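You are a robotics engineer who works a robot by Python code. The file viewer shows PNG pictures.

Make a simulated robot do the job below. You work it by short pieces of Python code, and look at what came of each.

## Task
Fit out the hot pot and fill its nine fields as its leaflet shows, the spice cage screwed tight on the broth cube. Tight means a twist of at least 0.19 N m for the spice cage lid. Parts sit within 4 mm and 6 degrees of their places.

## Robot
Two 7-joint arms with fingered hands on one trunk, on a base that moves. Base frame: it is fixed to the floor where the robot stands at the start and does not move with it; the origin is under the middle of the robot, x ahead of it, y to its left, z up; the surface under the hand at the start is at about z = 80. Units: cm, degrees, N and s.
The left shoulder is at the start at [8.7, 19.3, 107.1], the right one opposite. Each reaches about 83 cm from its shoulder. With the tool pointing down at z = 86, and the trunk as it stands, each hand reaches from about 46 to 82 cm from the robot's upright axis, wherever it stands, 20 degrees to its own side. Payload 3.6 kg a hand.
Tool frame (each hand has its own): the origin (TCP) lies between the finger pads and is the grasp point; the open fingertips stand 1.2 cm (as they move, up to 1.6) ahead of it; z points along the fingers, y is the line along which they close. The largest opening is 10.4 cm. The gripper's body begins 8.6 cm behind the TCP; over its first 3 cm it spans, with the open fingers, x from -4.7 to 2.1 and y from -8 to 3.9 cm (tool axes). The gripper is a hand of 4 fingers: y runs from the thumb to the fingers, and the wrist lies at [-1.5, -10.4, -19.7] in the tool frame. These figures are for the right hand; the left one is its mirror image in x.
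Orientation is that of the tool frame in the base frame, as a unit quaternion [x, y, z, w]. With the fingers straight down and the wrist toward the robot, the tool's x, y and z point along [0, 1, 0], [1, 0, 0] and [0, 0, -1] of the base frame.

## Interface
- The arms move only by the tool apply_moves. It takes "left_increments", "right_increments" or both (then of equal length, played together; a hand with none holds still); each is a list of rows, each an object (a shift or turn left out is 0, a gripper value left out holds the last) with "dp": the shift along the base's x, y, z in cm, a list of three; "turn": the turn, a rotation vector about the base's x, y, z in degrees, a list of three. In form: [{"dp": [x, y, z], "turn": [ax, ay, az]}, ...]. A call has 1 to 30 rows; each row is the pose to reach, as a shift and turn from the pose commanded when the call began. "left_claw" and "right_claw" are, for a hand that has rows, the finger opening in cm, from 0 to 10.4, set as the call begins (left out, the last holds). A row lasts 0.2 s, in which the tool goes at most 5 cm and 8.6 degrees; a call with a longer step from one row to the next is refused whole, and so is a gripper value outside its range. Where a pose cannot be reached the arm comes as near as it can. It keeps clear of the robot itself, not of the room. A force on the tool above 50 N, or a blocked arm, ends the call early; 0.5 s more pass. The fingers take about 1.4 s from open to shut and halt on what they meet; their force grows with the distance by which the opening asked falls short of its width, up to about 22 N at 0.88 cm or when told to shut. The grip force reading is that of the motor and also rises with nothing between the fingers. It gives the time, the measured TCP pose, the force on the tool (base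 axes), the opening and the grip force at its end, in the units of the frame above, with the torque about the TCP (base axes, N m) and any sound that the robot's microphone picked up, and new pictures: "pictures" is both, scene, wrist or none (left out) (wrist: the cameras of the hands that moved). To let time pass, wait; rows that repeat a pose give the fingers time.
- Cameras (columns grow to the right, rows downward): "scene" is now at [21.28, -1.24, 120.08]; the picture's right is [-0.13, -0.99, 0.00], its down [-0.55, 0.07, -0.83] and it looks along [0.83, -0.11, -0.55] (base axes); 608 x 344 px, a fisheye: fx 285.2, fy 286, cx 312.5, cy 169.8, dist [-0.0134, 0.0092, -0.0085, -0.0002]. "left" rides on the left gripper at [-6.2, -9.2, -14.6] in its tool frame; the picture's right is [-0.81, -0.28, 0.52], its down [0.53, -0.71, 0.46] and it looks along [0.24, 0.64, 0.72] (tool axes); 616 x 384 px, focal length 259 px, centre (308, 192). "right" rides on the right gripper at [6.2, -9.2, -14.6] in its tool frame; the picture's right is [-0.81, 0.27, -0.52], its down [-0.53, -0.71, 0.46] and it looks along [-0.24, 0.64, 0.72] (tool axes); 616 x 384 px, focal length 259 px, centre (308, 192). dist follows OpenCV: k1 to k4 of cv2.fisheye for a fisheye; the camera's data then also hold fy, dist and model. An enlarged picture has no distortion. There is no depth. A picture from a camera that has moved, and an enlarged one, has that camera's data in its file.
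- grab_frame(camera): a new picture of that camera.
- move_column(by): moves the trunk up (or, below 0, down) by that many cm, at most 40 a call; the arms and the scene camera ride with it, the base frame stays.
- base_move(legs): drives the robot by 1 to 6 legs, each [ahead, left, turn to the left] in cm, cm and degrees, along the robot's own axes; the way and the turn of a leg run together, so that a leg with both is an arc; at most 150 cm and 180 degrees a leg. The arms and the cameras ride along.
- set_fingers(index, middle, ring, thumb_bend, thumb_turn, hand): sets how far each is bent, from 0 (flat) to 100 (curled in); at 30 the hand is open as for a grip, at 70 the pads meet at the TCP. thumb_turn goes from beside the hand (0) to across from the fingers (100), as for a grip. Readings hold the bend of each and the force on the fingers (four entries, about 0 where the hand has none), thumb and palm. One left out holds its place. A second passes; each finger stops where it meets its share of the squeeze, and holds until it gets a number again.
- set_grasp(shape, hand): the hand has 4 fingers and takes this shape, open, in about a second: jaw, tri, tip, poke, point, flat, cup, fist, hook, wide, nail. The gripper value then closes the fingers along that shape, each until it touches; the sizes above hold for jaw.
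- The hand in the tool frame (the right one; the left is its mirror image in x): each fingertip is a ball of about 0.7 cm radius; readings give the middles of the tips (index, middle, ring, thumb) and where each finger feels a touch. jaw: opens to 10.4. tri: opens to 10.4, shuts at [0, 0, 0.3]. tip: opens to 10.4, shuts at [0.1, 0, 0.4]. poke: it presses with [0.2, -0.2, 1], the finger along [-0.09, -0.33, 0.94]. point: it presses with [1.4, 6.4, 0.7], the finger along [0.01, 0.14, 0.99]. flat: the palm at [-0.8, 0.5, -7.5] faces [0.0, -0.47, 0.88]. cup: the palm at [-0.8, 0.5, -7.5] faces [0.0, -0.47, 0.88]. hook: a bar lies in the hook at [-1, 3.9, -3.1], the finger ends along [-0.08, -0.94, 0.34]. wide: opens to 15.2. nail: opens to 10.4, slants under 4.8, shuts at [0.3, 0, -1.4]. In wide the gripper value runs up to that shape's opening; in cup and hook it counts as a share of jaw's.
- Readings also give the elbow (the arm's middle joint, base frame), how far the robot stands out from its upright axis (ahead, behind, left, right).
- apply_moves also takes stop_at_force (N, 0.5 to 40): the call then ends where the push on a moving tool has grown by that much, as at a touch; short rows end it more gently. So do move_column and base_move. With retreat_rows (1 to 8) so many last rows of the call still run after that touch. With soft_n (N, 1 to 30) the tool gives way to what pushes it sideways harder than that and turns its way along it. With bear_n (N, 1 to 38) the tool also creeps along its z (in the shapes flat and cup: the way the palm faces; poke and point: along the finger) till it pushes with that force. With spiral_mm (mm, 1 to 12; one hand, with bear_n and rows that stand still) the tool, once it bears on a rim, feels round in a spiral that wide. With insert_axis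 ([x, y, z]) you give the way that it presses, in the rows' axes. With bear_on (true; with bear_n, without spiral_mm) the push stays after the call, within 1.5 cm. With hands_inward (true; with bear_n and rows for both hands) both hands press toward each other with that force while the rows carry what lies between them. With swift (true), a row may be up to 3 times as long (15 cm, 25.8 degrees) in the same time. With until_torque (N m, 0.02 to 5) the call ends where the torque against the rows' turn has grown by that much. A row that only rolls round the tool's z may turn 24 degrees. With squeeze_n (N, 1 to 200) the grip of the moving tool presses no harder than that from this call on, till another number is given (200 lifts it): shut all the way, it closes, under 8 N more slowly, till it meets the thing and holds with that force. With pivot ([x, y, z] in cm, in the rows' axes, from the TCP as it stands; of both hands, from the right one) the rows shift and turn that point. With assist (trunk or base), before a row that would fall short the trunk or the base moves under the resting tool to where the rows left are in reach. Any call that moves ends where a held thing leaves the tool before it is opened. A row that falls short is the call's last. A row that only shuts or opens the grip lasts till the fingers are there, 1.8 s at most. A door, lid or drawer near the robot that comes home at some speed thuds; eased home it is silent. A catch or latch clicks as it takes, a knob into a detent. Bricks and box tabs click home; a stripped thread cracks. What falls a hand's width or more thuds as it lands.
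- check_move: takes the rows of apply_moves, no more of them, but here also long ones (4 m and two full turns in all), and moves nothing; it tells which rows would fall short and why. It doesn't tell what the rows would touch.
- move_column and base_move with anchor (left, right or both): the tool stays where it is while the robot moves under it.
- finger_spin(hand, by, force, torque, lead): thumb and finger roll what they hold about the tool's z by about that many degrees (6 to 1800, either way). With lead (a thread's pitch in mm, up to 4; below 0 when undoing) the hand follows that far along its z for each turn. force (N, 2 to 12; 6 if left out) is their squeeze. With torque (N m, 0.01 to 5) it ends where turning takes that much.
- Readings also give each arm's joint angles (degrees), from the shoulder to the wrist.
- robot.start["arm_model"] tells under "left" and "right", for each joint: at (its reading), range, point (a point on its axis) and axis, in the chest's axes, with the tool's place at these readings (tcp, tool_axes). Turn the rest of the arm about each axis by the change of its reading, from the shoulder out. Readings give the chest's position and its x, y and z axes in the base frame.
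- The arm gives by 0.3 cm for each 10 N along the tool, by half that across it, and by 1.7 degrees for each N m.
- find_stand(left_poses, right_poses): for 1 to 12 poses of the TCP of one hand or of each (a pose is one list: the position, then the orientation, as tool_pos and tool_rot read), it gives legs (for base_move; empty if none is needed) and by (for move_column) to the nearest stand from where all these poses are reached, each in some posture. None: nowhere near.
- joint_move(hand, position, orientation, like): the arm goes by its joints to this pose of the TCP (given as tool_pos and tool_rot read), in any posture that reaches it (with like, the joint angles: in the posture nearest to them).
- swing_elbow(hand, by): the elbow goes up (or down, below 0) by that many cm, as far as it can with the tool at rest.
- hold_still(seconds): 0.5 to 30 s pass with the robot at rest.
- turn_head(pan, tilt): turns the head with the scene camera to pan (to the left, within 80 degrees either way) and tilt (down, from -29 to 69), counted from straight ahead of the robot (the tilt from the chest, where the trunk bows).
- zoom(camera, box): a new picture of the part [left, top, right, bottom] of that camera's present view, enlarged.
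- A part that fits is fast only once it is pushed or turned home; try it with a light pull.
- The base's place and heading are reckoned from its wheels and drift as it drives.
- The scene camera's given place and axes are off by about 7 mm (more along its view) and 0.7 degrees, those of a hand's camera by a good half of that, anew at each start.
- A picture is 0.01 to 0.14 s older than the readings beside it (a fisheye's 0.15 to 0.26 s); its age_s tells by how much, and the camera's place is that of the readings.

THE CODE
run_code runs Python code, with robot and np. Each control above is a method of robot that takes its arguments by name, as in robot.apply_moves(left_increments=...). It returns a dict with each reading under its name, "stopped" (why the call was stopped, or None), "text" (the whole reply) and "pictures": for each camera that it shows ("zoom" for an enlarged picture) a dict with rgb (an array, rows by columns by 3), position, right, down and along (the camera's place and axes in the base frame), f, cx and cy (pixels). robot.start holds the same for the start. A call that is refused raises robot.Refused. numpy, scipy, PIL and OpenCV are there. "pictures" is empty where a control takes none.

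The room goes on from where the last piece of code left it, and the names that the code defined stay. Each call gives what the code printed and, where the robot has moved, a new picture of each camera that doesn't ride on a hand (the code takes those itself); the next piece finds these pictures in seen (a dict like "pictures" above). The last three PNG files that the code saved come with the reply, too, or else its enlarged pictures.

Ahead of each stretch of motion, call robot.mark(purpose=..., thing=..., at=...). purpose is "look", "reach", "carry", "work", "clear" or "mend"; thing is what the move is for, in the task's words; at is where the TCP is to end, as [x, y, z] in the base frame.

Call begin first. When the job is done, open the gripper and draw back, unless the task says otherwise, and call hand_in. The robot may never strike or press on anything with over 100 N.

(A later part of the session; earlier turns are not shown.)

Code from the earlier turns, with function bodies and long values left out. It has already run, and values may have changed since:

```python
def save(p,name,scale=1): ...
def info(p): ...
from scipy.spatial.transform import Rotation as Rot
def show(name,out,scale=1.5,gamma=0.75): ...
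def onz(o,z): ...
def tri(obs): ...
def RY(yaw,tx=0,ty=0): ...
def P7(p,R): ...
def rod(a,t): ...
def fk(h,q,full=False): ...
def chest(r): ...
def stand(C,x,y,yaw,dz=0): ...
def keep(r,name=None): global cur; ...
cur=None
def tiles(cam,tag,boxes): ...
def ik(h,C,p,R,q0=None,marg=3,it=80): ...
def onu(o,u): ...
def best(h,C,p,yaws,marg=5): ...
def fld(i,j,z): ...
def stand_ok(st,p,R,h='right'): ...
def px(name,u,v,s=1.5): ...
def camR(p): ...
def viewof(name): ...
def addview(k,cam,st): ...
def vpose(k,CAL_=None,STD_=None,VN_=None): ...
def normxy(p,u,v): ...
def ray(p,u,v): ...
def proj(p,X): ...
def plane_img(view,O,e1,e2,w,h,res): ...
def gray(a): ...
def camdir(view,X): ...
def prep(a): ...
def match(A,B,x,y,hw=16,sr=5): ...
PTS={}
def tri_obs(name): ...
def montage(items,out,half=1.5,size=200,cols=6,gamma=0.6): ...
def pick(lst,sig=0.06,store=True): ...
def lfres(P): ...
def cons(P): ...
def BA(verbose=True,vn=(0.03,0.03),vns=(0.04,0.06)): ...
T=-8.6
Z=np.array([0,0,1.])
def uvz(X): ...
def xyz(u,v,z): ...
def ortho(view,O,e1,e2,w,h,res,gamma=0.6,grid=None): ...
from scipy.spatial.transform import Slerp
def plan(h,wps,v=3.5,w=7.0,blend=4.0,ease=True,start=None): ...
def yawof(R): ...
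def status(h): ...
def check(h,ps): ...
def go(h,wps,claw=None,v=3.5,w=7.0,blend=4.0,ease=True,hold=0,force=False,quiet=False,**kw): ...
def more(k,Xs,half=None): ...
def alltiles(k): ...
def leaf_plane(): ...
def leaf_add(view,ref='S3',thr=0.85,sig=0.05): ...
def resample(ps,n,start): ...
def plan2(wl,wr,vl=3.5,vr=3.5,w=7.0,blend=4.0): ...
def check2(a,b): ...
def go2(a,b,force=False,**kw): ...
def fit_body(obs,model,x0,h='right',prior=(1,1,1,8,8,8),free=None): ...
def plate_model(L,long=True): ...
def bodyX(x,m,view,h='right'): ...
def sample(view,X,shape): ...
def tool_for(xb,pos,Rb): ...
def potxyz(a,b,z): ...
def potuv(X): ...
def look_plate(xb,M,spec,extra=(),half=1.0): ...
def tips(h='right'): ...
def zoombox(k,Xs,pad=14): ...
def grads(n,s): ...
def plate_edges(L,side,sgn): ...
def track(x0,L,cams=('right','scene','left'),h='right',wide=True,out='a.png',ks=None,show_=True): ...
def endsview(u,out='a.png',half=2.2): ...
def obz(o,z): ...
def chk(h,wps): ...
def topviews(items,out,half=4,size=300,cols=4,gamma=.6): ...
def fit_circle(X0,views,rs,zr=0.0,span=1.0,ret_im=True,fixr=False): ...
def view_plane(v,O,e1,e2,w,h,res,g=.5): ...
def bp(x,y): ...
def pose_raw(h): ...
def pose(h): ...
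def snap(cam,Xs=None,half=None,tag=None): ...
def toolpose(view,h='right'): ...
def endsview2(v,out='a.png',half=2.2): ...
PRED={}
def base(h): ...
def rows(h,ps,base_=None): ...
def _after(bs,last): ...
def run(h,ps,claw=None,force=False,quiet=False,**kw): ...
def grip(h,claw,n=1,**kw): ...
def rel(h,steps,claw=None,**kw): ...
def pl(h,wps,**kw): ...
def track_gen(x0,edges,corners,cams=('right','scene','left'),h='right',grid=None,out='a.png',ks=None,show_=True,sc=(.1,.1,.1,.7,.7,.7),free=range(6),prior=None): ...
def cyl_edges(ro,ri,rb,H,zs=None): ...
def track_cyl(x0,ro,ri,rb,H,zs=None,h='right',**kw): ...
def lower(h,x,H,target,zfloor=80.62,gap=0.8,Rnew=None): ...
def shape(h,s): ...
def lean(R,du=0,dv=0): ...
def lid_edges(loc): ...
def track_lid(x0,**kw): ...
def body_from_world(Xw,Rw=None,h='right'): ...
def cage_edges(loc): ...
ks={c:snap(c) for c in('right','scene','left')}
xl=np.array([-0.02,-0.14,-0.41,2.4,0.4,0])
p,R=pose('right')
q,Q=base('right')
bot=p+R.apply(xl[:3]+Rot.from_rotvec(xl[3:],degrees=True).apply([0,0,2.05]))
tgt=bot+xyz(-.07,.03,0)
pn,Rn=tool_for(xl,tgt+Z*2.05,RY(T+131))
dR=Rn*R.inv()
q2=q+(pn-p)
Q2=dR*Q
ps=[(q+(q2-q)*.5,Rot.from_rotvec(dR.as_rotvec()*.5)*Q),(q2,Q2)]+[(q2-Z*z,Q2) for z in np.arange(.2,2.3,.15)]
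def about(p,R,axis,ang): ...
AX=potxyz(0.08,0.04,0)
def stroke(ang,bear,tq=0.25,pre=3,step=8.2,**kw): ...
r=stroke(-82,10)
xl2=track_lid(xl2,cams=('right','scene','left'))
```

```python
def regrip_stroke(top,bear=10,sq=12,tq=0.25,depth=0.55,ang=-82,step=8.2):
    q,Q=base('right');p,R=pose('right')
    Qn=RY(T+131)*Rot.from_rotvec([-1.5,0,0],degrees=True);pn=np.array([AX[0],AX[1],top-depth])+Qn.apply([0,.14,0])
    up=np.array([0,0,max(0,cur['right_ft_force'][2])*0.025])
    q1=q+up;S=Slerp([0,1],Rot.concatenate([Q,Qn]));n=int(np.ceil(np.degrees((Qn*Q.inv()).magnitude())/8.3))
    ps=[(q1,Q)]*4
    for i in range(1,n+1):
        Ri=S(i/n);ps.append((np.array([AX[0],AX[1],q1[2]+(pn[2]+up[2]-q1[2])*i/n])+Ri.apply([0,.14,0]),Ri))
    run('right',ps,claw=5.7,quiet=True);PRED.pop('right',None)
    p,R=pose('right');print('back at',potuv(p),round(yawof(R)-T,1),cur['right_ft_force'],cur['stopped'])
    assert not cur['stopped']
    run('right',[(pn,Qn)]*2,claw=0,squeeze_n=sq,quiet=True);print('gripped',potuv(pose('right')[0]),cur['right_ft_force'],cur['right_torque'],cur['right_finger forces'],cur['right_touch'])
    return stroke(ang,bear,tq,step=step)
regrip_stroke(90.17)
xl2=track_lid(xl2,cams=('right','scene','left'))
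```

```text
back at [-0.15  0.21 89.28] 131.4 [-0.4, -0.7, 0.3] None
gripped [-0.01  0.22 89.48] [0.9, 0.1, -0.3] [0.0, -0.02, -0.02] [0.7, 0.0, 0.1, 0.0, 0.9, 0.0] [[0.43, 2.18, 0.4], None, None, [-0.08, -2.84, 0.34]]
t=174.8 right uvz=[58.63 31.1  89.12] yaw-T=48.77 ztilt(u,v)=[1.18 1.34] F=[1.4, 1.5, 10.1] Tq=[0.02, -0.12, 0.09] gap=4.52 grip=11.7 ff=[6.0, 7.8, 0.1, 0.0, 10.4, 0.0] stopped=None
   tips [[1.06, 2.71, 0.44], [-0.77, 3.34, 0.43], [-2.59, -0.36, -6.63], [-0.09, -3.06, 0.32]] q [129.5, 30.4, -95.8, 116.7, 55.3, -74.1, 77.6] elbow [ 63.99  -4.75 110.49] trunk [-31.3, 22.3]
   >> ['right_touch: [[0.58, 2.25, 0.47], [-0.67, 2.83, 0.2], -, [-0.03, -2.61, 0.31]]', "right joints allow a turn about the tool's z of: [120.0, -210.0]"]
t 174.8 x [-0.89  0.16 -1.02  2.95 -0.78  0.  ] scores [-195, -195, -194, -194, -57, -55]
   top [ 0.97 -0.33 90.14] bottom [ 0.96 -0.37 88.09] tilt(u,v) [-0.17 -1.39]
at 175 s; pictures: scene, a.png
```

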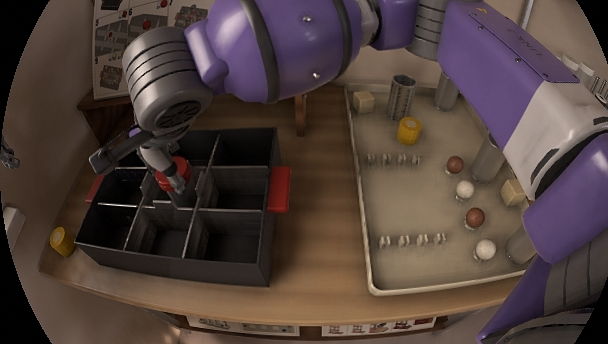

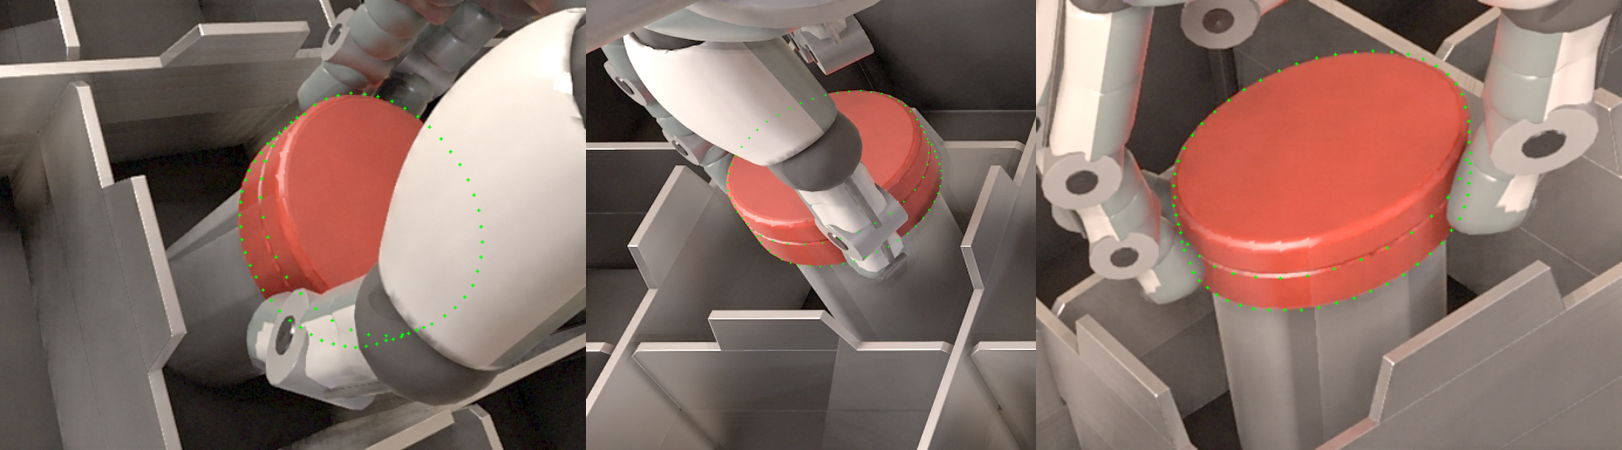

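```python
ks={c:snap(c) for c in('right','scene','left')}
more(ks['scene'],[PTS[n] for n in('pNR','pNL','pFR','pFL')]);more(ks['left'],[PTS[n] for n in('pNL','pFL')])
montage([(n,PTS[n],ks['scene']) for n in('pNR','pNL','pFR','pFL')]+[(n,PTS[n],ks['left']) for n in('pNL','pFL')],'b.png',half=1,size=200,cols=6)
for c in ks: zoombox(ks[c],[potxyz(a,b,z) for a in(-4,4) for b in(-4,4) for z in(82,91)])
montage([('cage',potxyz(.9,-.3,87),ks[c]) for c in ks],'a.png',half=6,size=500,cols=3)
```

```text
at 175 s; pictures: b.png, a.png
```

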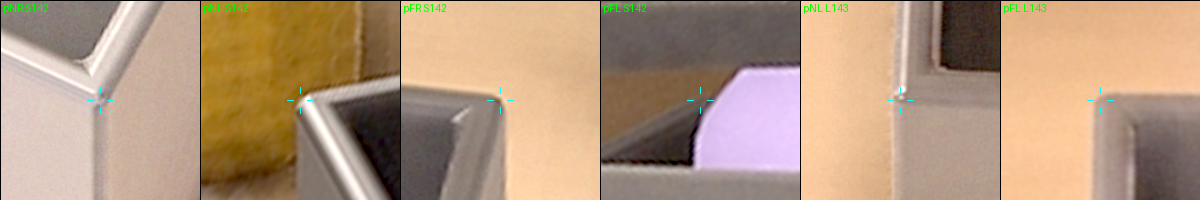

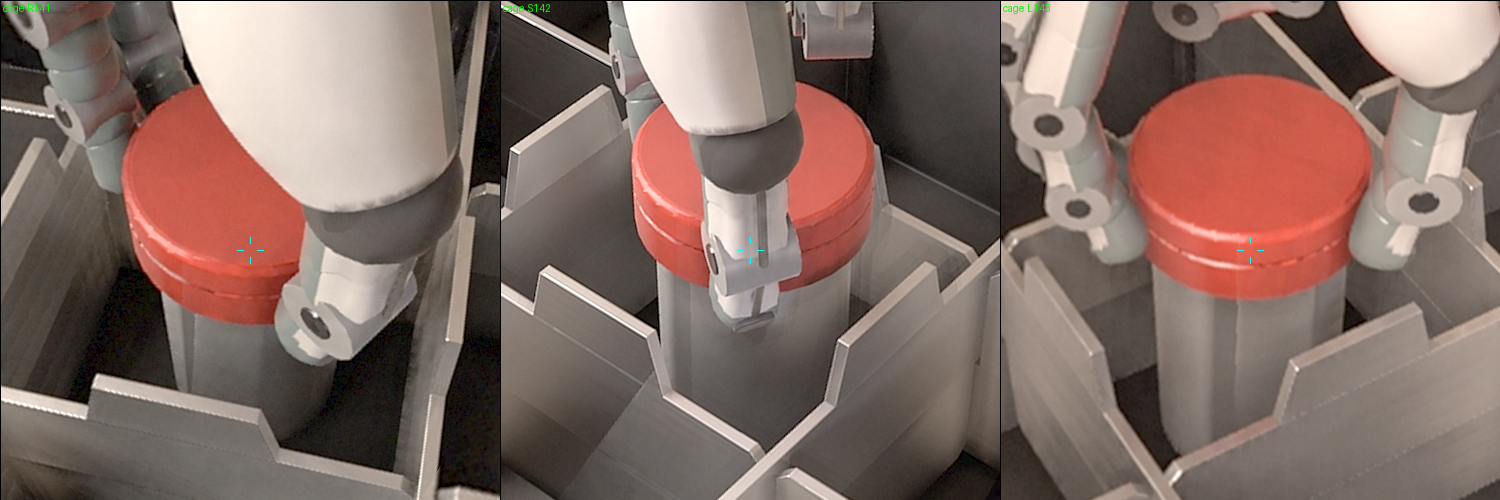

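```python
robot.mark(purpose='mend',thing='spice cage',at=list(map(float,potxyz(0,0,89.5))))
PRED.pop('right',None)
p,R=pose('right');lidc=p+R.apply(xl2[:3]);tgt=potxyz(0.03,0,lidc[2]+0.45)
ps=[(p+Z*.25,R),(p+Z*.45,R)]
for i in range(1,7):
    f=i/6;Rz=Rot.from_euler('z',41*f,degrees=True);c=lidc+Z*.45+(tgt-lidc-Z*.45)*min(1,f*1.5);ps.append((c+Rz.apply(p-lidc),Rz*R))
run('right',ps+[ps[-1]]*2)
def cage_lid(xl,cams=('right','scene','left'),out='a.png'):
    def ed(loc):
        A=lid_edges(loc);E=[];a0=np.arctan2(loc[1],loc[0]);da=np.arccos(2.35/np.hypot(*loc[:2]))
        for a in(a0+da,a0-da):
            for z in np.linspace(3,7.5,30): E.append(([2.35*np.cos(a),2.35*np.sin(a),z],[0,0,1],.7))
        B=[np.array([e[i] for e in E],float) for i in range(3)];return [np.concatenate([a,b]) for a,b in zip(A,B)]
    x,k=track_gen(xl,ed,[[a*3.2,b*3.2,z] for a in(-1,1) for b in(-1,1) for z in(0,6)],free=range(5),cams=cams,out=out)
    t,b=potuv(bodyX(x,np.zeros(3),k)),potuv(bodyX(x,np.array([0,0,9.4]),k));print('   lid top',t,'cage bottom',b,'tilt(u,v)',np.degrees((b-t)[:2]/9.4));return x,t,b
xl2,t_,b_=cage_lid(xl2)
```

```text
t=176.9 right uvz=[57.59 30.68 89.22] yaw-T=89.57 ztilt(u,v)=[0.31 1.93] F=[0.4, -1.1, 2.7] Tq=[0.03, 0.01, -0.02] gap=4.61 grip=12.0 ff=[4.7, 6.6, 0.0, 0.0, 11.6, 0.1] stopped=None
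   tips [[0.93, 2.55, 0.34], [-0.91, 3.14, 0.39], [-2.59, -0.36, -6.63], [0.09, -3.2, 0.28]] q [129.6, 37.7, -96.8, 111.5, 78.8, -48.7, 23.0] elbow [ 64.48  -8.83 110.64] trunk [-31.3, 22.3]
   >> ['left_mean force: [-0.43, -0.4, -0.2]', 'right_mean force: [-0.44, 0.17, 2.69]', 'right_touch: [[0.64, 2.21, 0.27], [-0.81, 2.82, 0.3], -, [-0.09, -2.68, 0.32]]', "right joints allow a turn about the tool's z of: [160.0, -170.0]"]
t 176.9 x [-0.88  0.02 -0.87  2.4  -0.    0.  ] scores [-198, -198, -198, -198, -198, -197]
   lid top [ 0.06 -0.28 90.1 ] cage bottom [ 0.11 -0.36 80.7 ] tilt(u,v) [ 0.3  -0.46]
at 177 s; pictures: scene, a.png
```

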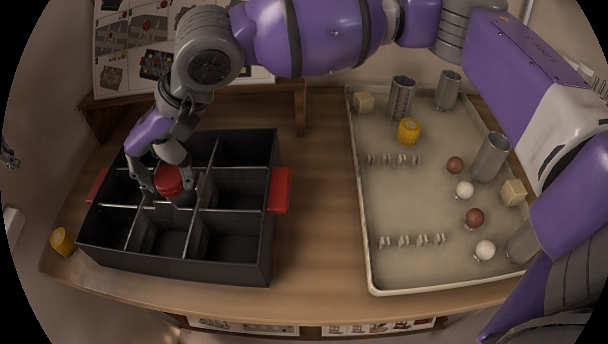

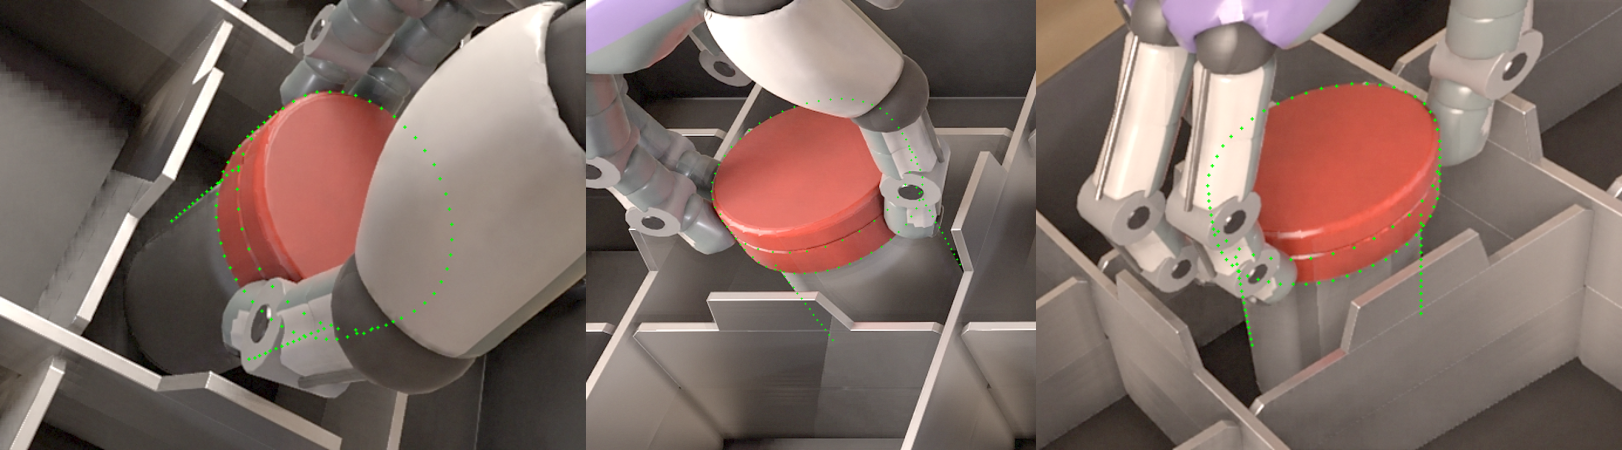

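```python
q,Q=base('right');p,R=pose('right')
lidc=potxyz(t_[0],t_[1],t_[2]);Qn=RY(T+90)*Rot.from_rotvec([-2,0,0],degrees=True)
pn=lidc-Qn.apply([0,-0.14,-0.55])
run('right',[(q+Z*.15,Q)]*4+[(q+Z*.15+(pn-q-Z*.15)*f,Qn) for f in(.3,.65,1,1)],claw=6.0,quiet=True);PRED.pop('right',None)
xo=track_lid(body_from_world(lidc),cams=('right','scene','left'),show_=False);print('hand',potuv(pose('right')[0]),cur['right_ft_force'])
```

```text
t 178.7 x [ 0.03 -0.2  -1.11  2.64  1.01 -0.  ] scores [-217, -217, -217, -217, -217, -216]
   top [ 0.   -0.39 90.14] bottom [-0.02 -0.42 88.09] tilt(u,v) [-0.75 -0.82]
hand [ 0.04 -0.15 89.03] [-0.4, 0.1, 0.3]
at 179 s; pictures: scene, 1152_zoom.png, 1153_zoom.png, 1154_zoom.png
```

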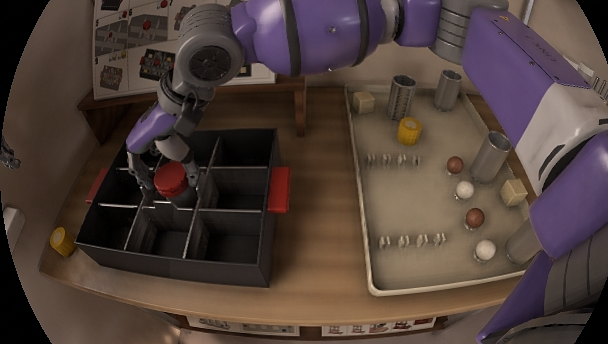

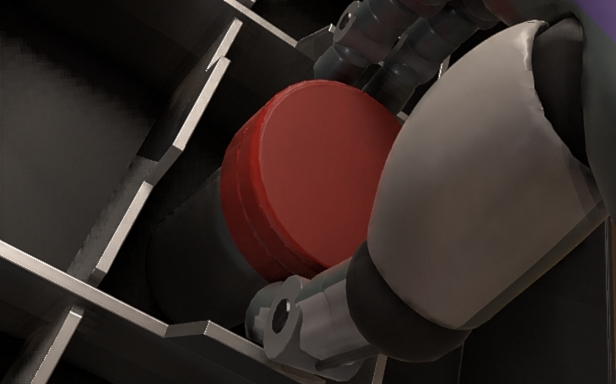

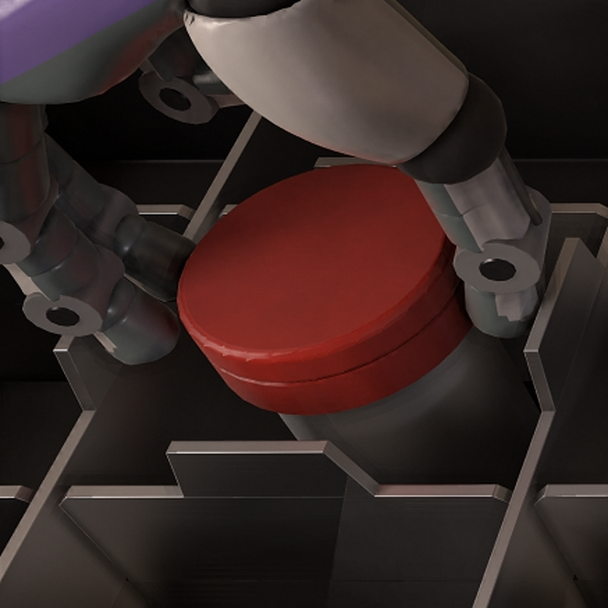

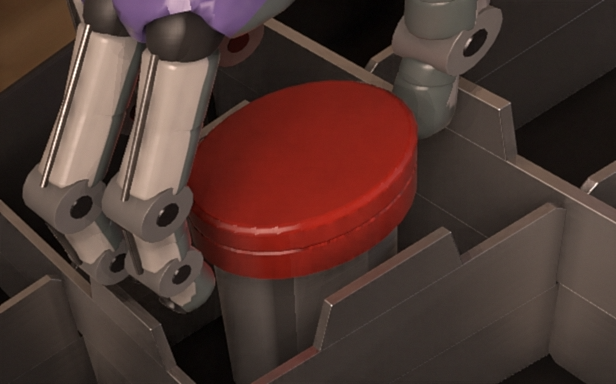

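```python
rel('right',[(0,-.05,.3),(0,-.05,.55),(0,-.05,.55)],quiet=True) if False else None
p,R=base('right')
run('right',[(p+xyz(0,-.05,.3),R),(p+xyz(0,-.05,.55),R),(p+xyz(0,-.05,.55),R)],quiet=True);print(potuv(pose('right')[0]))
grip('right',0,n=2,squeeze_n=14)
p,R=base('right')
run('right',[(p+xyz(0,.1*i,.12*i),R) for i in(1,2,3,4,4,4)])
xl2,t_,b_=cage_lid(np.array([0,-.15,-.55,2.3,0,0]))
```

```text
[ 0.05 -0.12 89.59]
t=180.7 right uvz=[58.46 30.78 89.56] yaw-T=90.13 ztilt(u,v)=[0.26 1.93] F=[-0.2, -0.1, 0.8] Tq=[-0.04, 0.01, 0.02] gap=4.89 grip=13.9 ff=[5.7, 4.6, 0.0, 0.0, 10.2, 0.1] stopped=None
   tips [[0.91, 3.23, 0.35], [-0.86, 3.06, 0.45], [-2.48, -0.71, -5.8], [0.0, -3.3, 0.28]] q [129.6, 38.1, -96.1, 109.8, 81.4, -49.0, 19.5] elbow [ 64.5   -9.03 110.64] trunk [-31.3, 22.3]
   >> ['left_mean force: [-0.13, -0.09, 0.13]', 'right_mean force: [0.02, -0.2, 0.25]', 'right_touch: [[0.71, 2.77, 0.39], [-0.65, 2.71, 0.44], -, [0.09, -2.82, 0.38]]', "right joints allow a turn about the tool's z of: [160.0, -170.0]"]
t=182.1 right uvz=[58.44 31.2  90.1 ] yaw-T=90.11 ztilt(u,v)=[0.25 1.78] F=[-0.7, -0.5, -0.5] Tq=[-0.02, -0.01, -0.03] gap=4.65 grip=13.7 ff=[6.7, 6.1, 0.0, 0.0, 12.1, 0.1] stopped=None
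   tips [[0.95, 2.99, 0.48], [-0.9, 3.01, 0.4], [-2.49, -0.58, -6.47], [0.0, -3.3, 0.28]] q [130.0, 37.2, -95.6, 109.1, 81.9, -49.6, 19.5] elbow [ 64.44  -8.4  111.04] trunk [-31.3, 22.3]
   >> ['left_mean force: [-0.25, 0.06, 0.32]', 'right_mean force: [0.69, 0.11, -0.47]', 'right_touch: [[0.69, 2.54, 0.41], [-0.73, 2.48, 0.49], -, [0.12, -2.85, 0.46]]', "right joints allow a turn about the tool's z of: [180.0, -170.0]"]
t 182.1 x [ 0.1  -0.1  -0.43  0.46  1.36  0.  ] scores [-260, -260, -260, -260, -260, -260]
   lid top [-0.07  0.15 90.53] cage bottom [-0.25  0.36 81.13] tilt(u,v) [-1.11  1.32]
at 182 s; pictures: scene, a.png
```

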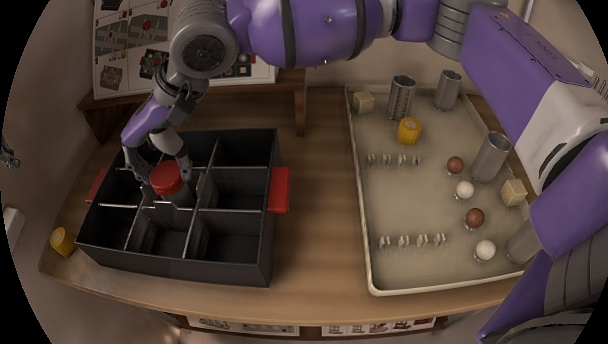

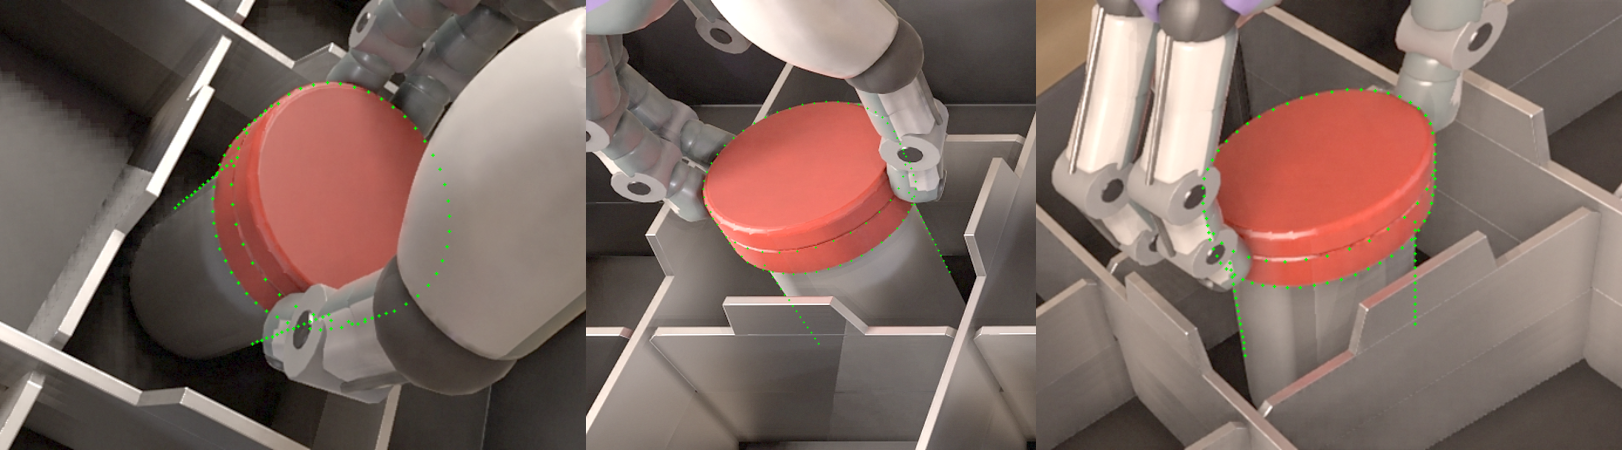

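```python
AX=potxyz(0,0,0)
def back_turn(x,top,yaw=131,lift=0.3,pre_up=0.0):
    "cage hanging from the lid: turn to yaw about the middle of the field, plumb"
    q,Q=base('right');p,R=pose('right');y0=yawof(R)-T;n=max(1,int(np.ceil(abs(yaw-y0)/8.0)));ps=[]
    if pre_up: ps+=[(q+Z*pre_up*.5,Q),(q+Z*pre_up,Q)]
    s=(q+Z*pre_up,Q);e0=tool_for(x,np.array([AX[0],AX[1],top+lift]),RY(T+y0));dp=s[0]-e0[0];dr=(s[1]*e0[1].inv()).as_rotvec()
    for i in range(1,n+1):
        f=i/n;g=max(0,1-2*f);pp,RR=tool_for(x,np.array([AX[0],AX[1],top+lift]),RY(T+y0+(yaw-y0)*f));ps.append((pp+dp*g,Rot.from_rotvec(dr*g)*RR))
    return run('right',ps,quiet=True)
robot.mark(purpose='work',thing='spice cage lid',at=list(map(float,potxyz(0,0,89.4))))
back_turn(xl2,90.12)
print(potuv(pose('right')[0]),cur['right_ft_force'])
r=stroke(-82,12,pre=4)
xl2,t_,b_=cage_lid(xl2)
```

```text
[-0.07  0.11 90.02] [-0.4, 0.0, -0.7]
t=186.9 right uvz=[58.52 31.07 89.23] yaw-T=49.15 ztilt(u,v)=[ 1.14 -0.42] F=[-0.5, -0.2, 10.6] Tq=[-0.03, 0.06, 0.03] gap=4.73 grip=14.2 ff=[6.6, 7.4, 0.0, 0.1, 15.0, 0.0] stopped=None
   tips [[0.95, 2.99, 0.48], [-0.78, 3.05, 0.3], [-2.46, -0.29, -6.55], [-0.11, -3.26, 0.26]] q [127.2, 29.4, -93.6, 115.3, 56.0, -76.4, 75.0] elbow [ 64.13  -4.23 110.48] trunk [-31.3, 22.3]
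   >> ['right_touch: [[0.81, 2.6, 0.25], [-0.72, 2.56, 0.31], -, [0.0, -2.92, 0.35]]', "right joints allow a turn about the tool's z of: [140.0, -210.0]"]
t 186.9 x [ 0.05  0.02 -0.75  0.83  1.14  0.  ] scores [-244, -244, -244, -244, -244, -243]
   lid top [ 0.07  0.18 89.98] cage bottom [ 0.02  0.13 80.58] tilt(u,v) [-0.27 -0.31]
at 187 s; pictures: scene, a.png
```

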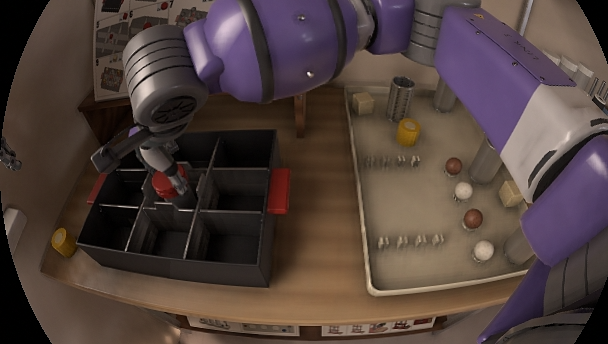

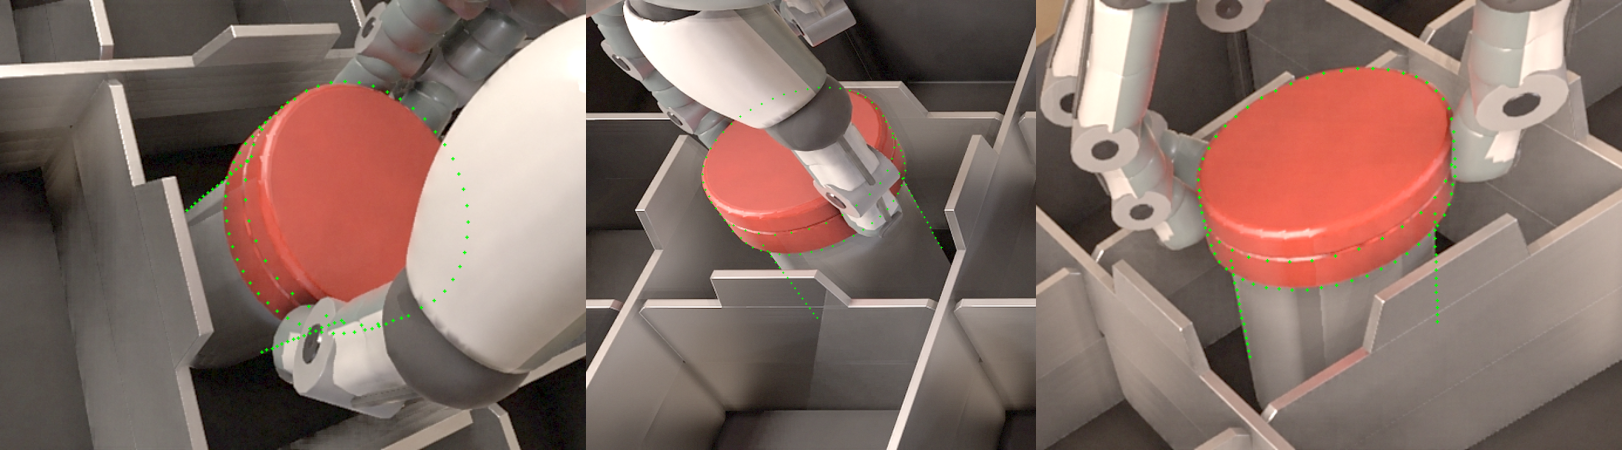

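```python
def cycle(x,top,bear,tq,ang=-82,step=8.2,sq=None):
    # the commanded pose lies deeper than the tool by the arm's give
    p,R=pose('right');give=0.03*max(0,cur['right_ft_force'][2]);PRED['right']=(p-Z*give/0.7,R,cur['t'])
    back_turn(x,top,lift=0.5,pre_up=0.75)
    print('turned back',potuv(pose('right')[0]),cur['right_ft_force'],cur['right_torque'])
    kw={} if sq is None else dict(squeeze_n=sq)
    return stroke(ang,bear,tq,pre=4,step=step,**kw)
r=cycle(xl2,89.98,15,0.25,sq=17)
xl2,t_,b_=cage_lid(xl2)
```

```text
turned back [ 0.21  0.03 89.4 ] [0.8, -0.4, -0.6] [0.0, -0.02, 0.01]
t=193.2 right uvz=[58.38 30.92 89.02] yaw-T=48.79 ztilt(u,v)=[1.4  0.02] F=[-0.1, 0.3, 13.3] Tq=[-0.08, 0.1, 0.03] gap=4.65 grip=16.7 ff=[9.2, 8.7, 0.0, 0.0, 17.4, 0.0] stopped=None
   tips [[0.84, 3.07, 0.37], [-0.92, 3.01, 0.27], [-2.46, -0.29, -6.55], [-0.09, -3.18, 0.32]] q [124.6, 29.8, -90.2, 116.3, 54.3, -79.2, 74.3] elbow [ 63.9   -4.24 108.49] trunk [-31.3, 22.3]
   >> ['right_touch: [[0.79, 2.6, 0.25], [-0.84, 2.54, 0.24], -, [0.11, -2.78, 0.28]]', "right joints allow a turn about the tool's z of: [120.0, -210.0]"]
t 193.2 x [ 0.09  0.07 -0.92  0.91  0.78  0.  ] scores [-229, -229, -229, -229, -229, -228]
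   lid top [-0.08  0.09 89.93] cage bottom [-0.04  0.07 80.53] tilt(u,v) [ 0.21 -0.16]
at 193 s; pictures: scene, a.png
```

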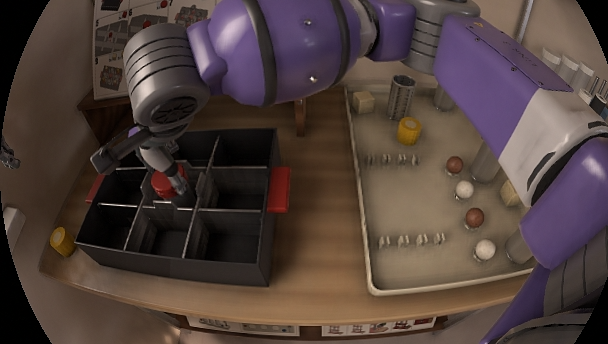

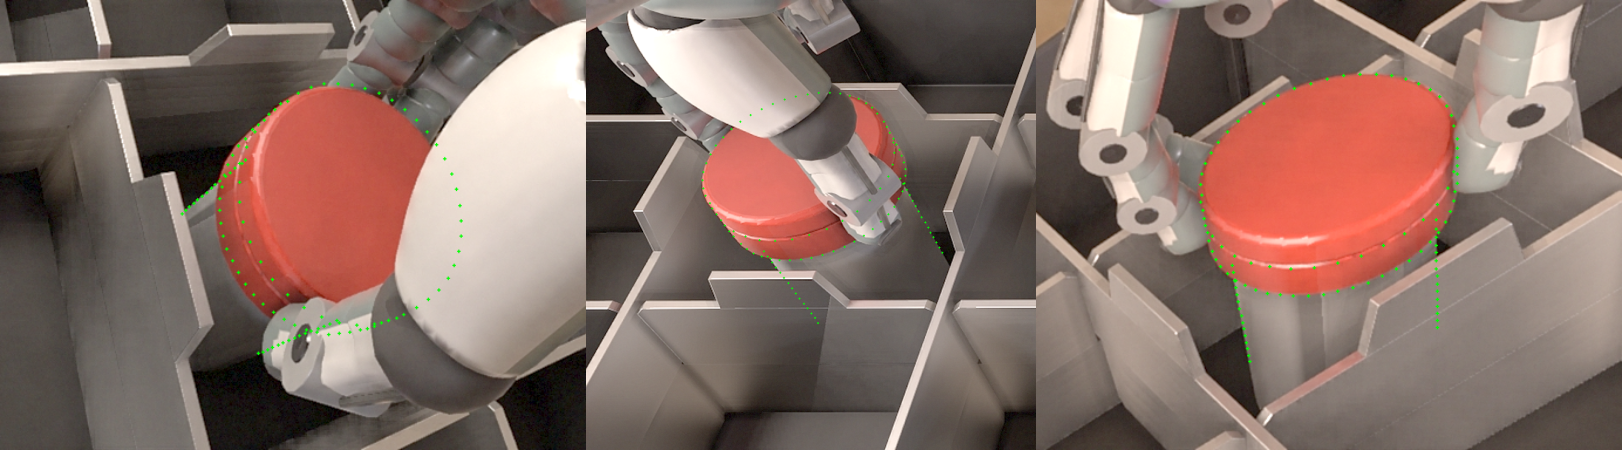

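```python
def cycle(x,top,bear,tq,ang=-82,step=8.2,sq=None,yaw=131):
    p,R=pose('right');give=0.055*max(0,cur['right_ft_force'][2]);PRED.pop('right',None)
    b0=base
    x=x.copy();x[2]+=0.15
    q=p-Z*give;y0=yawof(R)-T;n=max(1,int(np.ceil(abs(yaw-y0)/8.0)));e0=tool_for(x,np.array([AX[0],AX[1],top+.3]),RY(T+y0))
    s=np.array([p[0],p[1],e0[0][2]]);ps=[((q+s)/2,R),(s,R)];dp=s-e0[0];dr=(R*e0[1].inv()).as_rotvec()
    for i in range(1,n+1):
        f=i/n;g=max(0,1-2*f);pp,RR=tool_for(x,np.array([AX[0],AX[1],top+.3]),RY(T+y0+(yaw-y0)*f));ps.append((pp+dp*g,Rot.from_rotvec(dr*g)*RR))
    keep(robot.apply_moves(right_increments=rows('right',ps,(q,R))))
    print('turned back',potuv(pose('right')[0]),'aim',potuv(ps[-1][0]),cur['right_ft_force'],cur['right_torque'],cur['stopped'])
    kw={} if sq is None else dict(squeeze_n=sq)
    return stroke(ang,bear,tq,pre=4,step=step,**kw)
r=cycle(xl2,89.93,15,0.25)
xl2,t_,b_=cage_lid(xl2)
```

```text
turned back [ 0.33 -0.01 89.58] aim [ 0.11  0.02 89.46] [-0.5, -0.3, -0.4] [-0.03, 0.01, 0.02] None
t=199.4 right uvz=[58.35 30.74 88.84] yaw-T=48.98 ztilt(u,v)=[1.25 0.25] F=[3.1, 1.3, 14.7] Tq=[-0.02, 0.03, 0.04] gap=4.64 grip=16.7 ff=[9.9, 10.6, 0.1, 0.0, 17.1, 0.1] stopped=None
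   tips [[0.9, 3.15, 0.35], [-0.85, 3.01, 0.33], [-2.46, -0.29, -6.55], [-0.18, -3.2, 0.32]] q [121.3, 30.3, -87.5, 116.9, 52.5, -80.6, 73.0] elbow [ 64.17  -4.56 107.52] trunk [-31.3, 22.3]
   >> ['right_touch: [[0.79, 2.57, 0.27], [-0.68, 2.57, 0.36], -, [-0.02, -2.78, 0.3]]', "right joints allow a turn about the tool's z of: [120.0, -210.0]"]
t 199.4 x [ 0.04  0.13 -0.96  0.64  0.5   0.  ] scores [-218, -218, -218, -218, -217, -217]
   lid top [-0.02 -0.09 89.8 ] cage bottom [ 0.05 -0.07 80.4 ] tilt(u,v) [0.45 0.1 ]
at 199 s; pictures: scene, a.png
```

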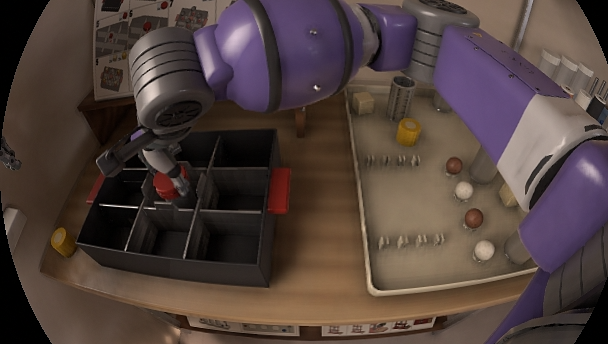

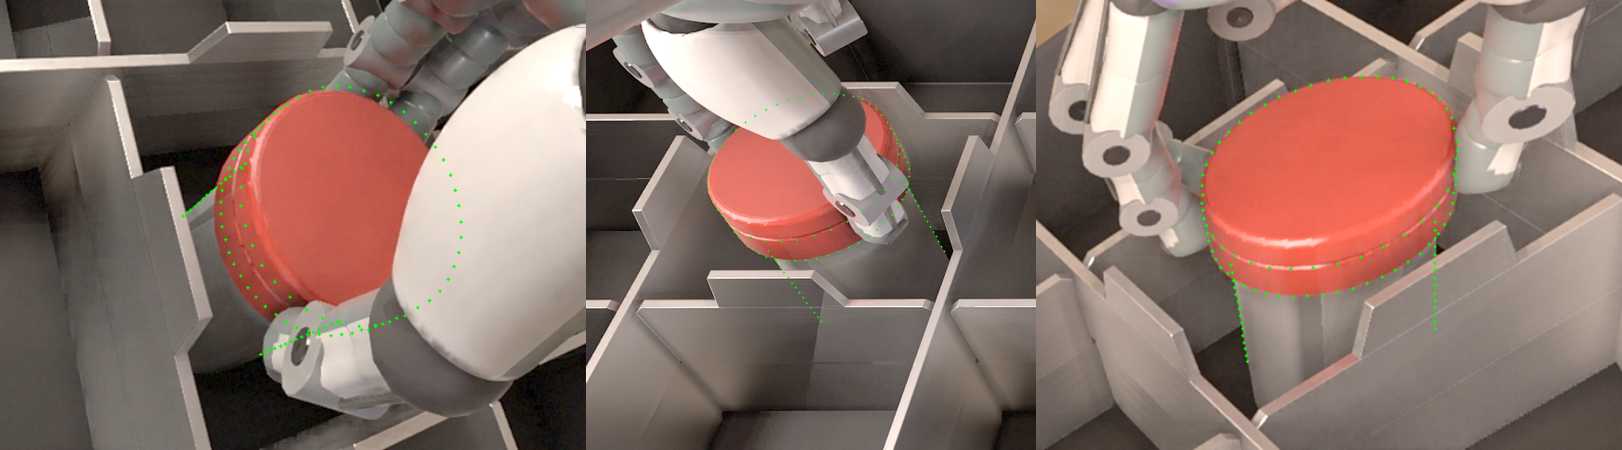

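```python
r=cycle(xl2,89.8,18,0.25,step=5.5,sq=20)
xl2,t_,b_=cage_lid(xl2)
```

```text
turned back [ 0.13 -0.23 89.24] aim [ 0.11 -0.06 89.29] [-0.8, -0.6, -1.2] [-0.01, -0.01, -0.01] None
t=206.8 right uvz=[58.34 31.   88.76] yaw-T=49.16 ztilt(u,v)=[0.8  0.43] F=[2.9, -3.5, 16.6] Tq=[-0.05, -0.01, 0.01] gap=4.57 grip=19.9 ff=[9.7, 10.5, 0.1, 0.1, 20.5, 0.1] stopped=None
   tips [[0.82, 2.9, 0.36], [-0.88, 3.03, 0.24], [-2.46, -0.29, -6.55], [-0.27, -3.15, 0.18]] q [117.8, 29.9, -83.9, 116.4, 51.3, -82.5, 70.9] elbow [ 64.03  -4.51 105.72] trunk [-31.3, 22.3]
   >> ['right_touch: [[0.71, 2.6, 0.27], [-0.8, 2.64, 0.31], -, [-0.19, -2.83, 0.32]]', "right joints allow a turn about the tool's z of: [120.0, -210.0]"]
t 206.8 x [-0.02 -0.14 -1.07  0.74 -0.22  0.  ] scores [-243, -243, -243, -243, -243, -242]
   lid top [-0.16 -0.07 89.82] cage bottom [-0.08 -0.11 80.42] tilt(u,v) [ 0.47 -0.27]
at 207 s; pictures: scene, a.png
```

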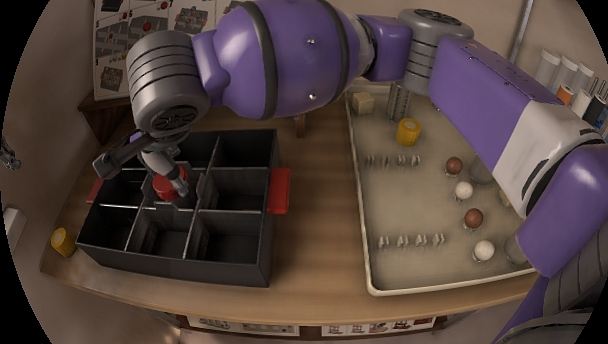

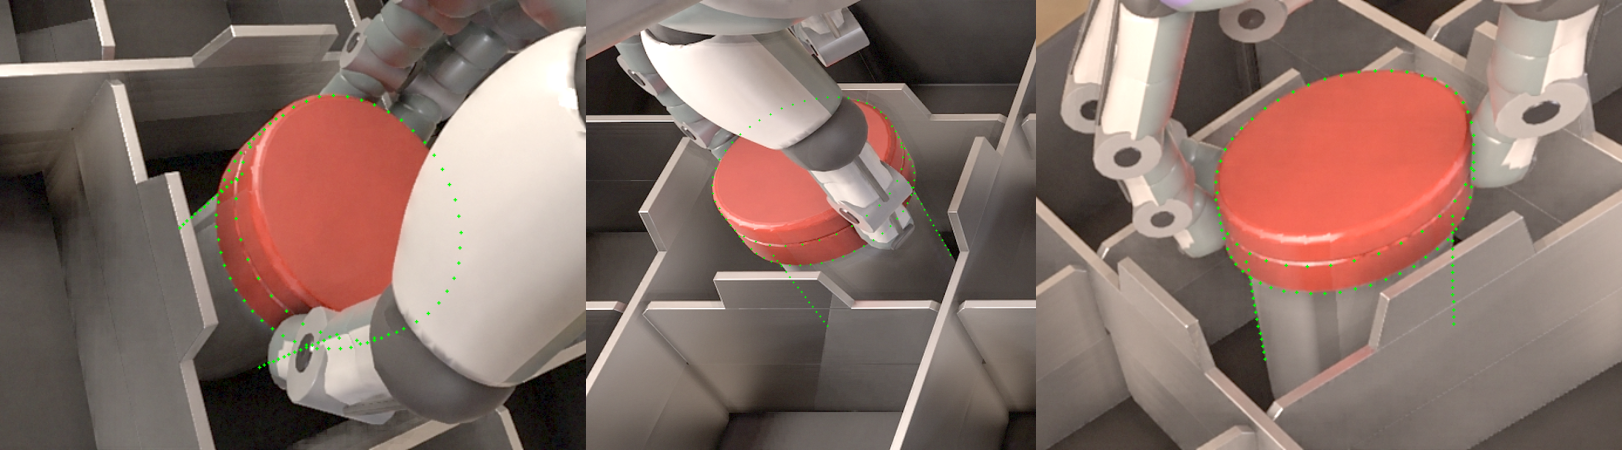

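```python
r=cycle(xl2,89.8,18,0.25,step=5.5)
xl2,t_,b_=cage_lid(xl2)
```

```text
turned back [-0.16  0.05 89.25] aim [-0.12  0.1  89.19] [0.2, 0.8, -1.3] [0.02, 0.0, 0.0] None
t=214.0 right uvz=[58.23 31.15 88.53] yaw-T=48.85 ztilt(u,v)=[0.39 0.33] F=[-1.4, -0.6, 15.6] Tq=[-0.06, 0.08, 0.09] gap=4.47 grip=20.0 ff=[9.3, 9.7, 0.0, 0.0, 20.0, 0.0] stopped=None
   tips [[0.95, 2.9, 0.49], [-0.74, 2.78, 0.22], [-2.46, -0.29, -6.55], [-0.21, -3.31, 0.13]] q [115.4, 29.2, -81.1, 115.9, 50.5, -84.3, 69.8] elbow [ 64.    -4.17 104.57] trunk [-31.3, 22.3]
   >> ['right_touch: [[0.81, 2.49, 0.43], [-0.73, 2.42, 0.35], -, [-0.12, -2.94, 0.28]]', "right joints allow a turn about the tool's z of: [120.0, -210.0]"]
t 214.0 x [ 0.15 -0.16 -1.18  1.48  0.52  0.  ] scores [-234, -234, -234, -234, -233, -233]
   lid top [-0.4   0.19 89.7 ] cage bottom [-0.56  0.11 80.3 ] tilt(u,v) [-0.98 -0.45]
at 214 s; pictures: scene, a.png
```

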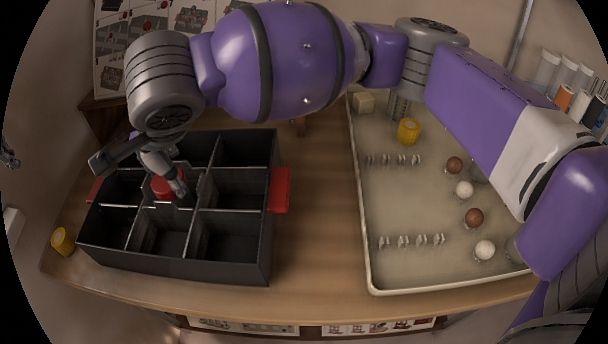

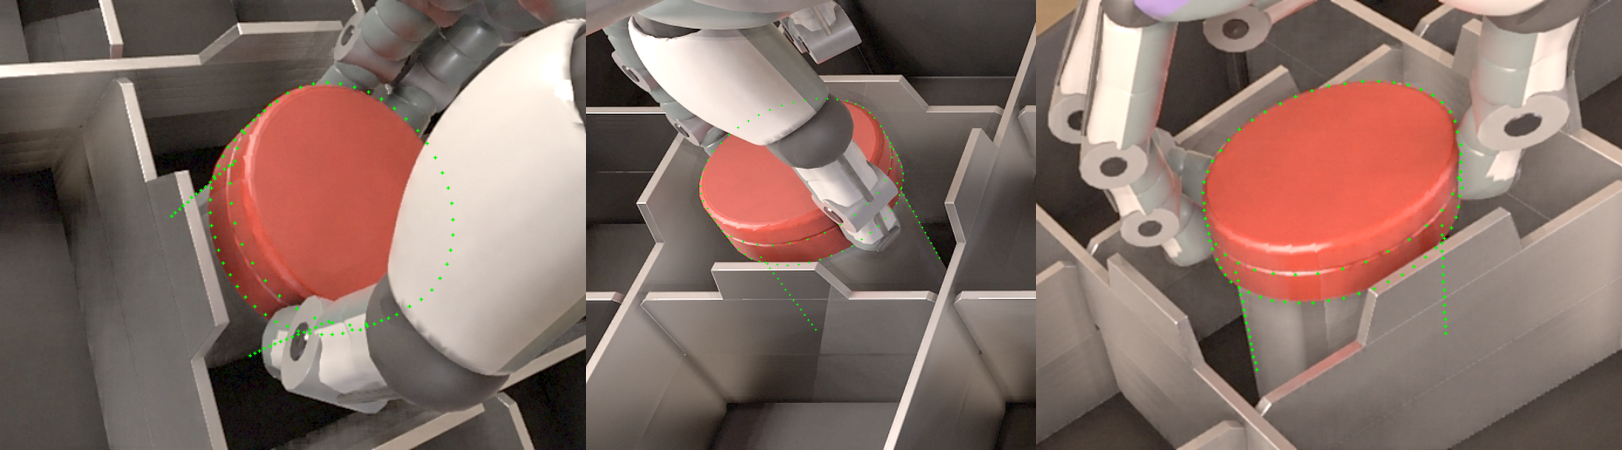

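```python
def lift_turn(x,top,yaw,lift=0.3):
    p,R=pose('right');give=0.05*max(0,cur['right_ft_force'][2]);PRED.pop('right',None)
    x=x.copy();x[2]+=0.15;q=p-Z*give;y0=yawof(R)-T;n=max(3,int(np.ceil(abs(yaw-y0)/8.0)));e0=tool_for(x,np.array([AX[0],AX[1],top+lift]),RY(T+y0))
    s=np.array([p[0],p[1],e0[0][2]]);ps=[((q+s)/2,R),(s,R)];dp=s-e0[0];dr=(R*e0[1].inv()).as_rotvec()
    for i in range(1,n+1):
        f=i/n;g=max(0,1-2*f);pp,RR=tool_for(x,np.array([AX[0],AX[1],top+lift]),RY(T+y0+(yaw-y0)*f));ps.append((pp+dp*g,Rot.from_rotvec(dr*g)*RR))
    keep(robot.apply_moves(right_increments=rows('right',ps+[ps[-1]],(q,R))))
    print('turned back',potuv(pose('right')[0]),'aim',potuv(ps[-1][0]),cur['right_ft_force'],cur['right_torque'],cur['stopped'])
lift_turn(xl2,89.7,115)
xl2,t_,b_=cage_lid(xl2)
```

```text
turned back [ 0.23  0.24 88.92] aim [ 0.07  0.23 88.98] [0.3, 0.4, -0.6] [-0.01, -0.03, 0.01] None
t 216.8 x [ 0.19 -0.06 -0.94  1.03  0.62  0.  ] scores [-235, -235, -234, -234, -234, -234]
   lid top [ 0.09  0.09 89.86] cage bottom [ 0.01  0.08 80.46] tilt(u,v) [-0.49 -0.05]
at 217 s; pictures: scene, a.png
```

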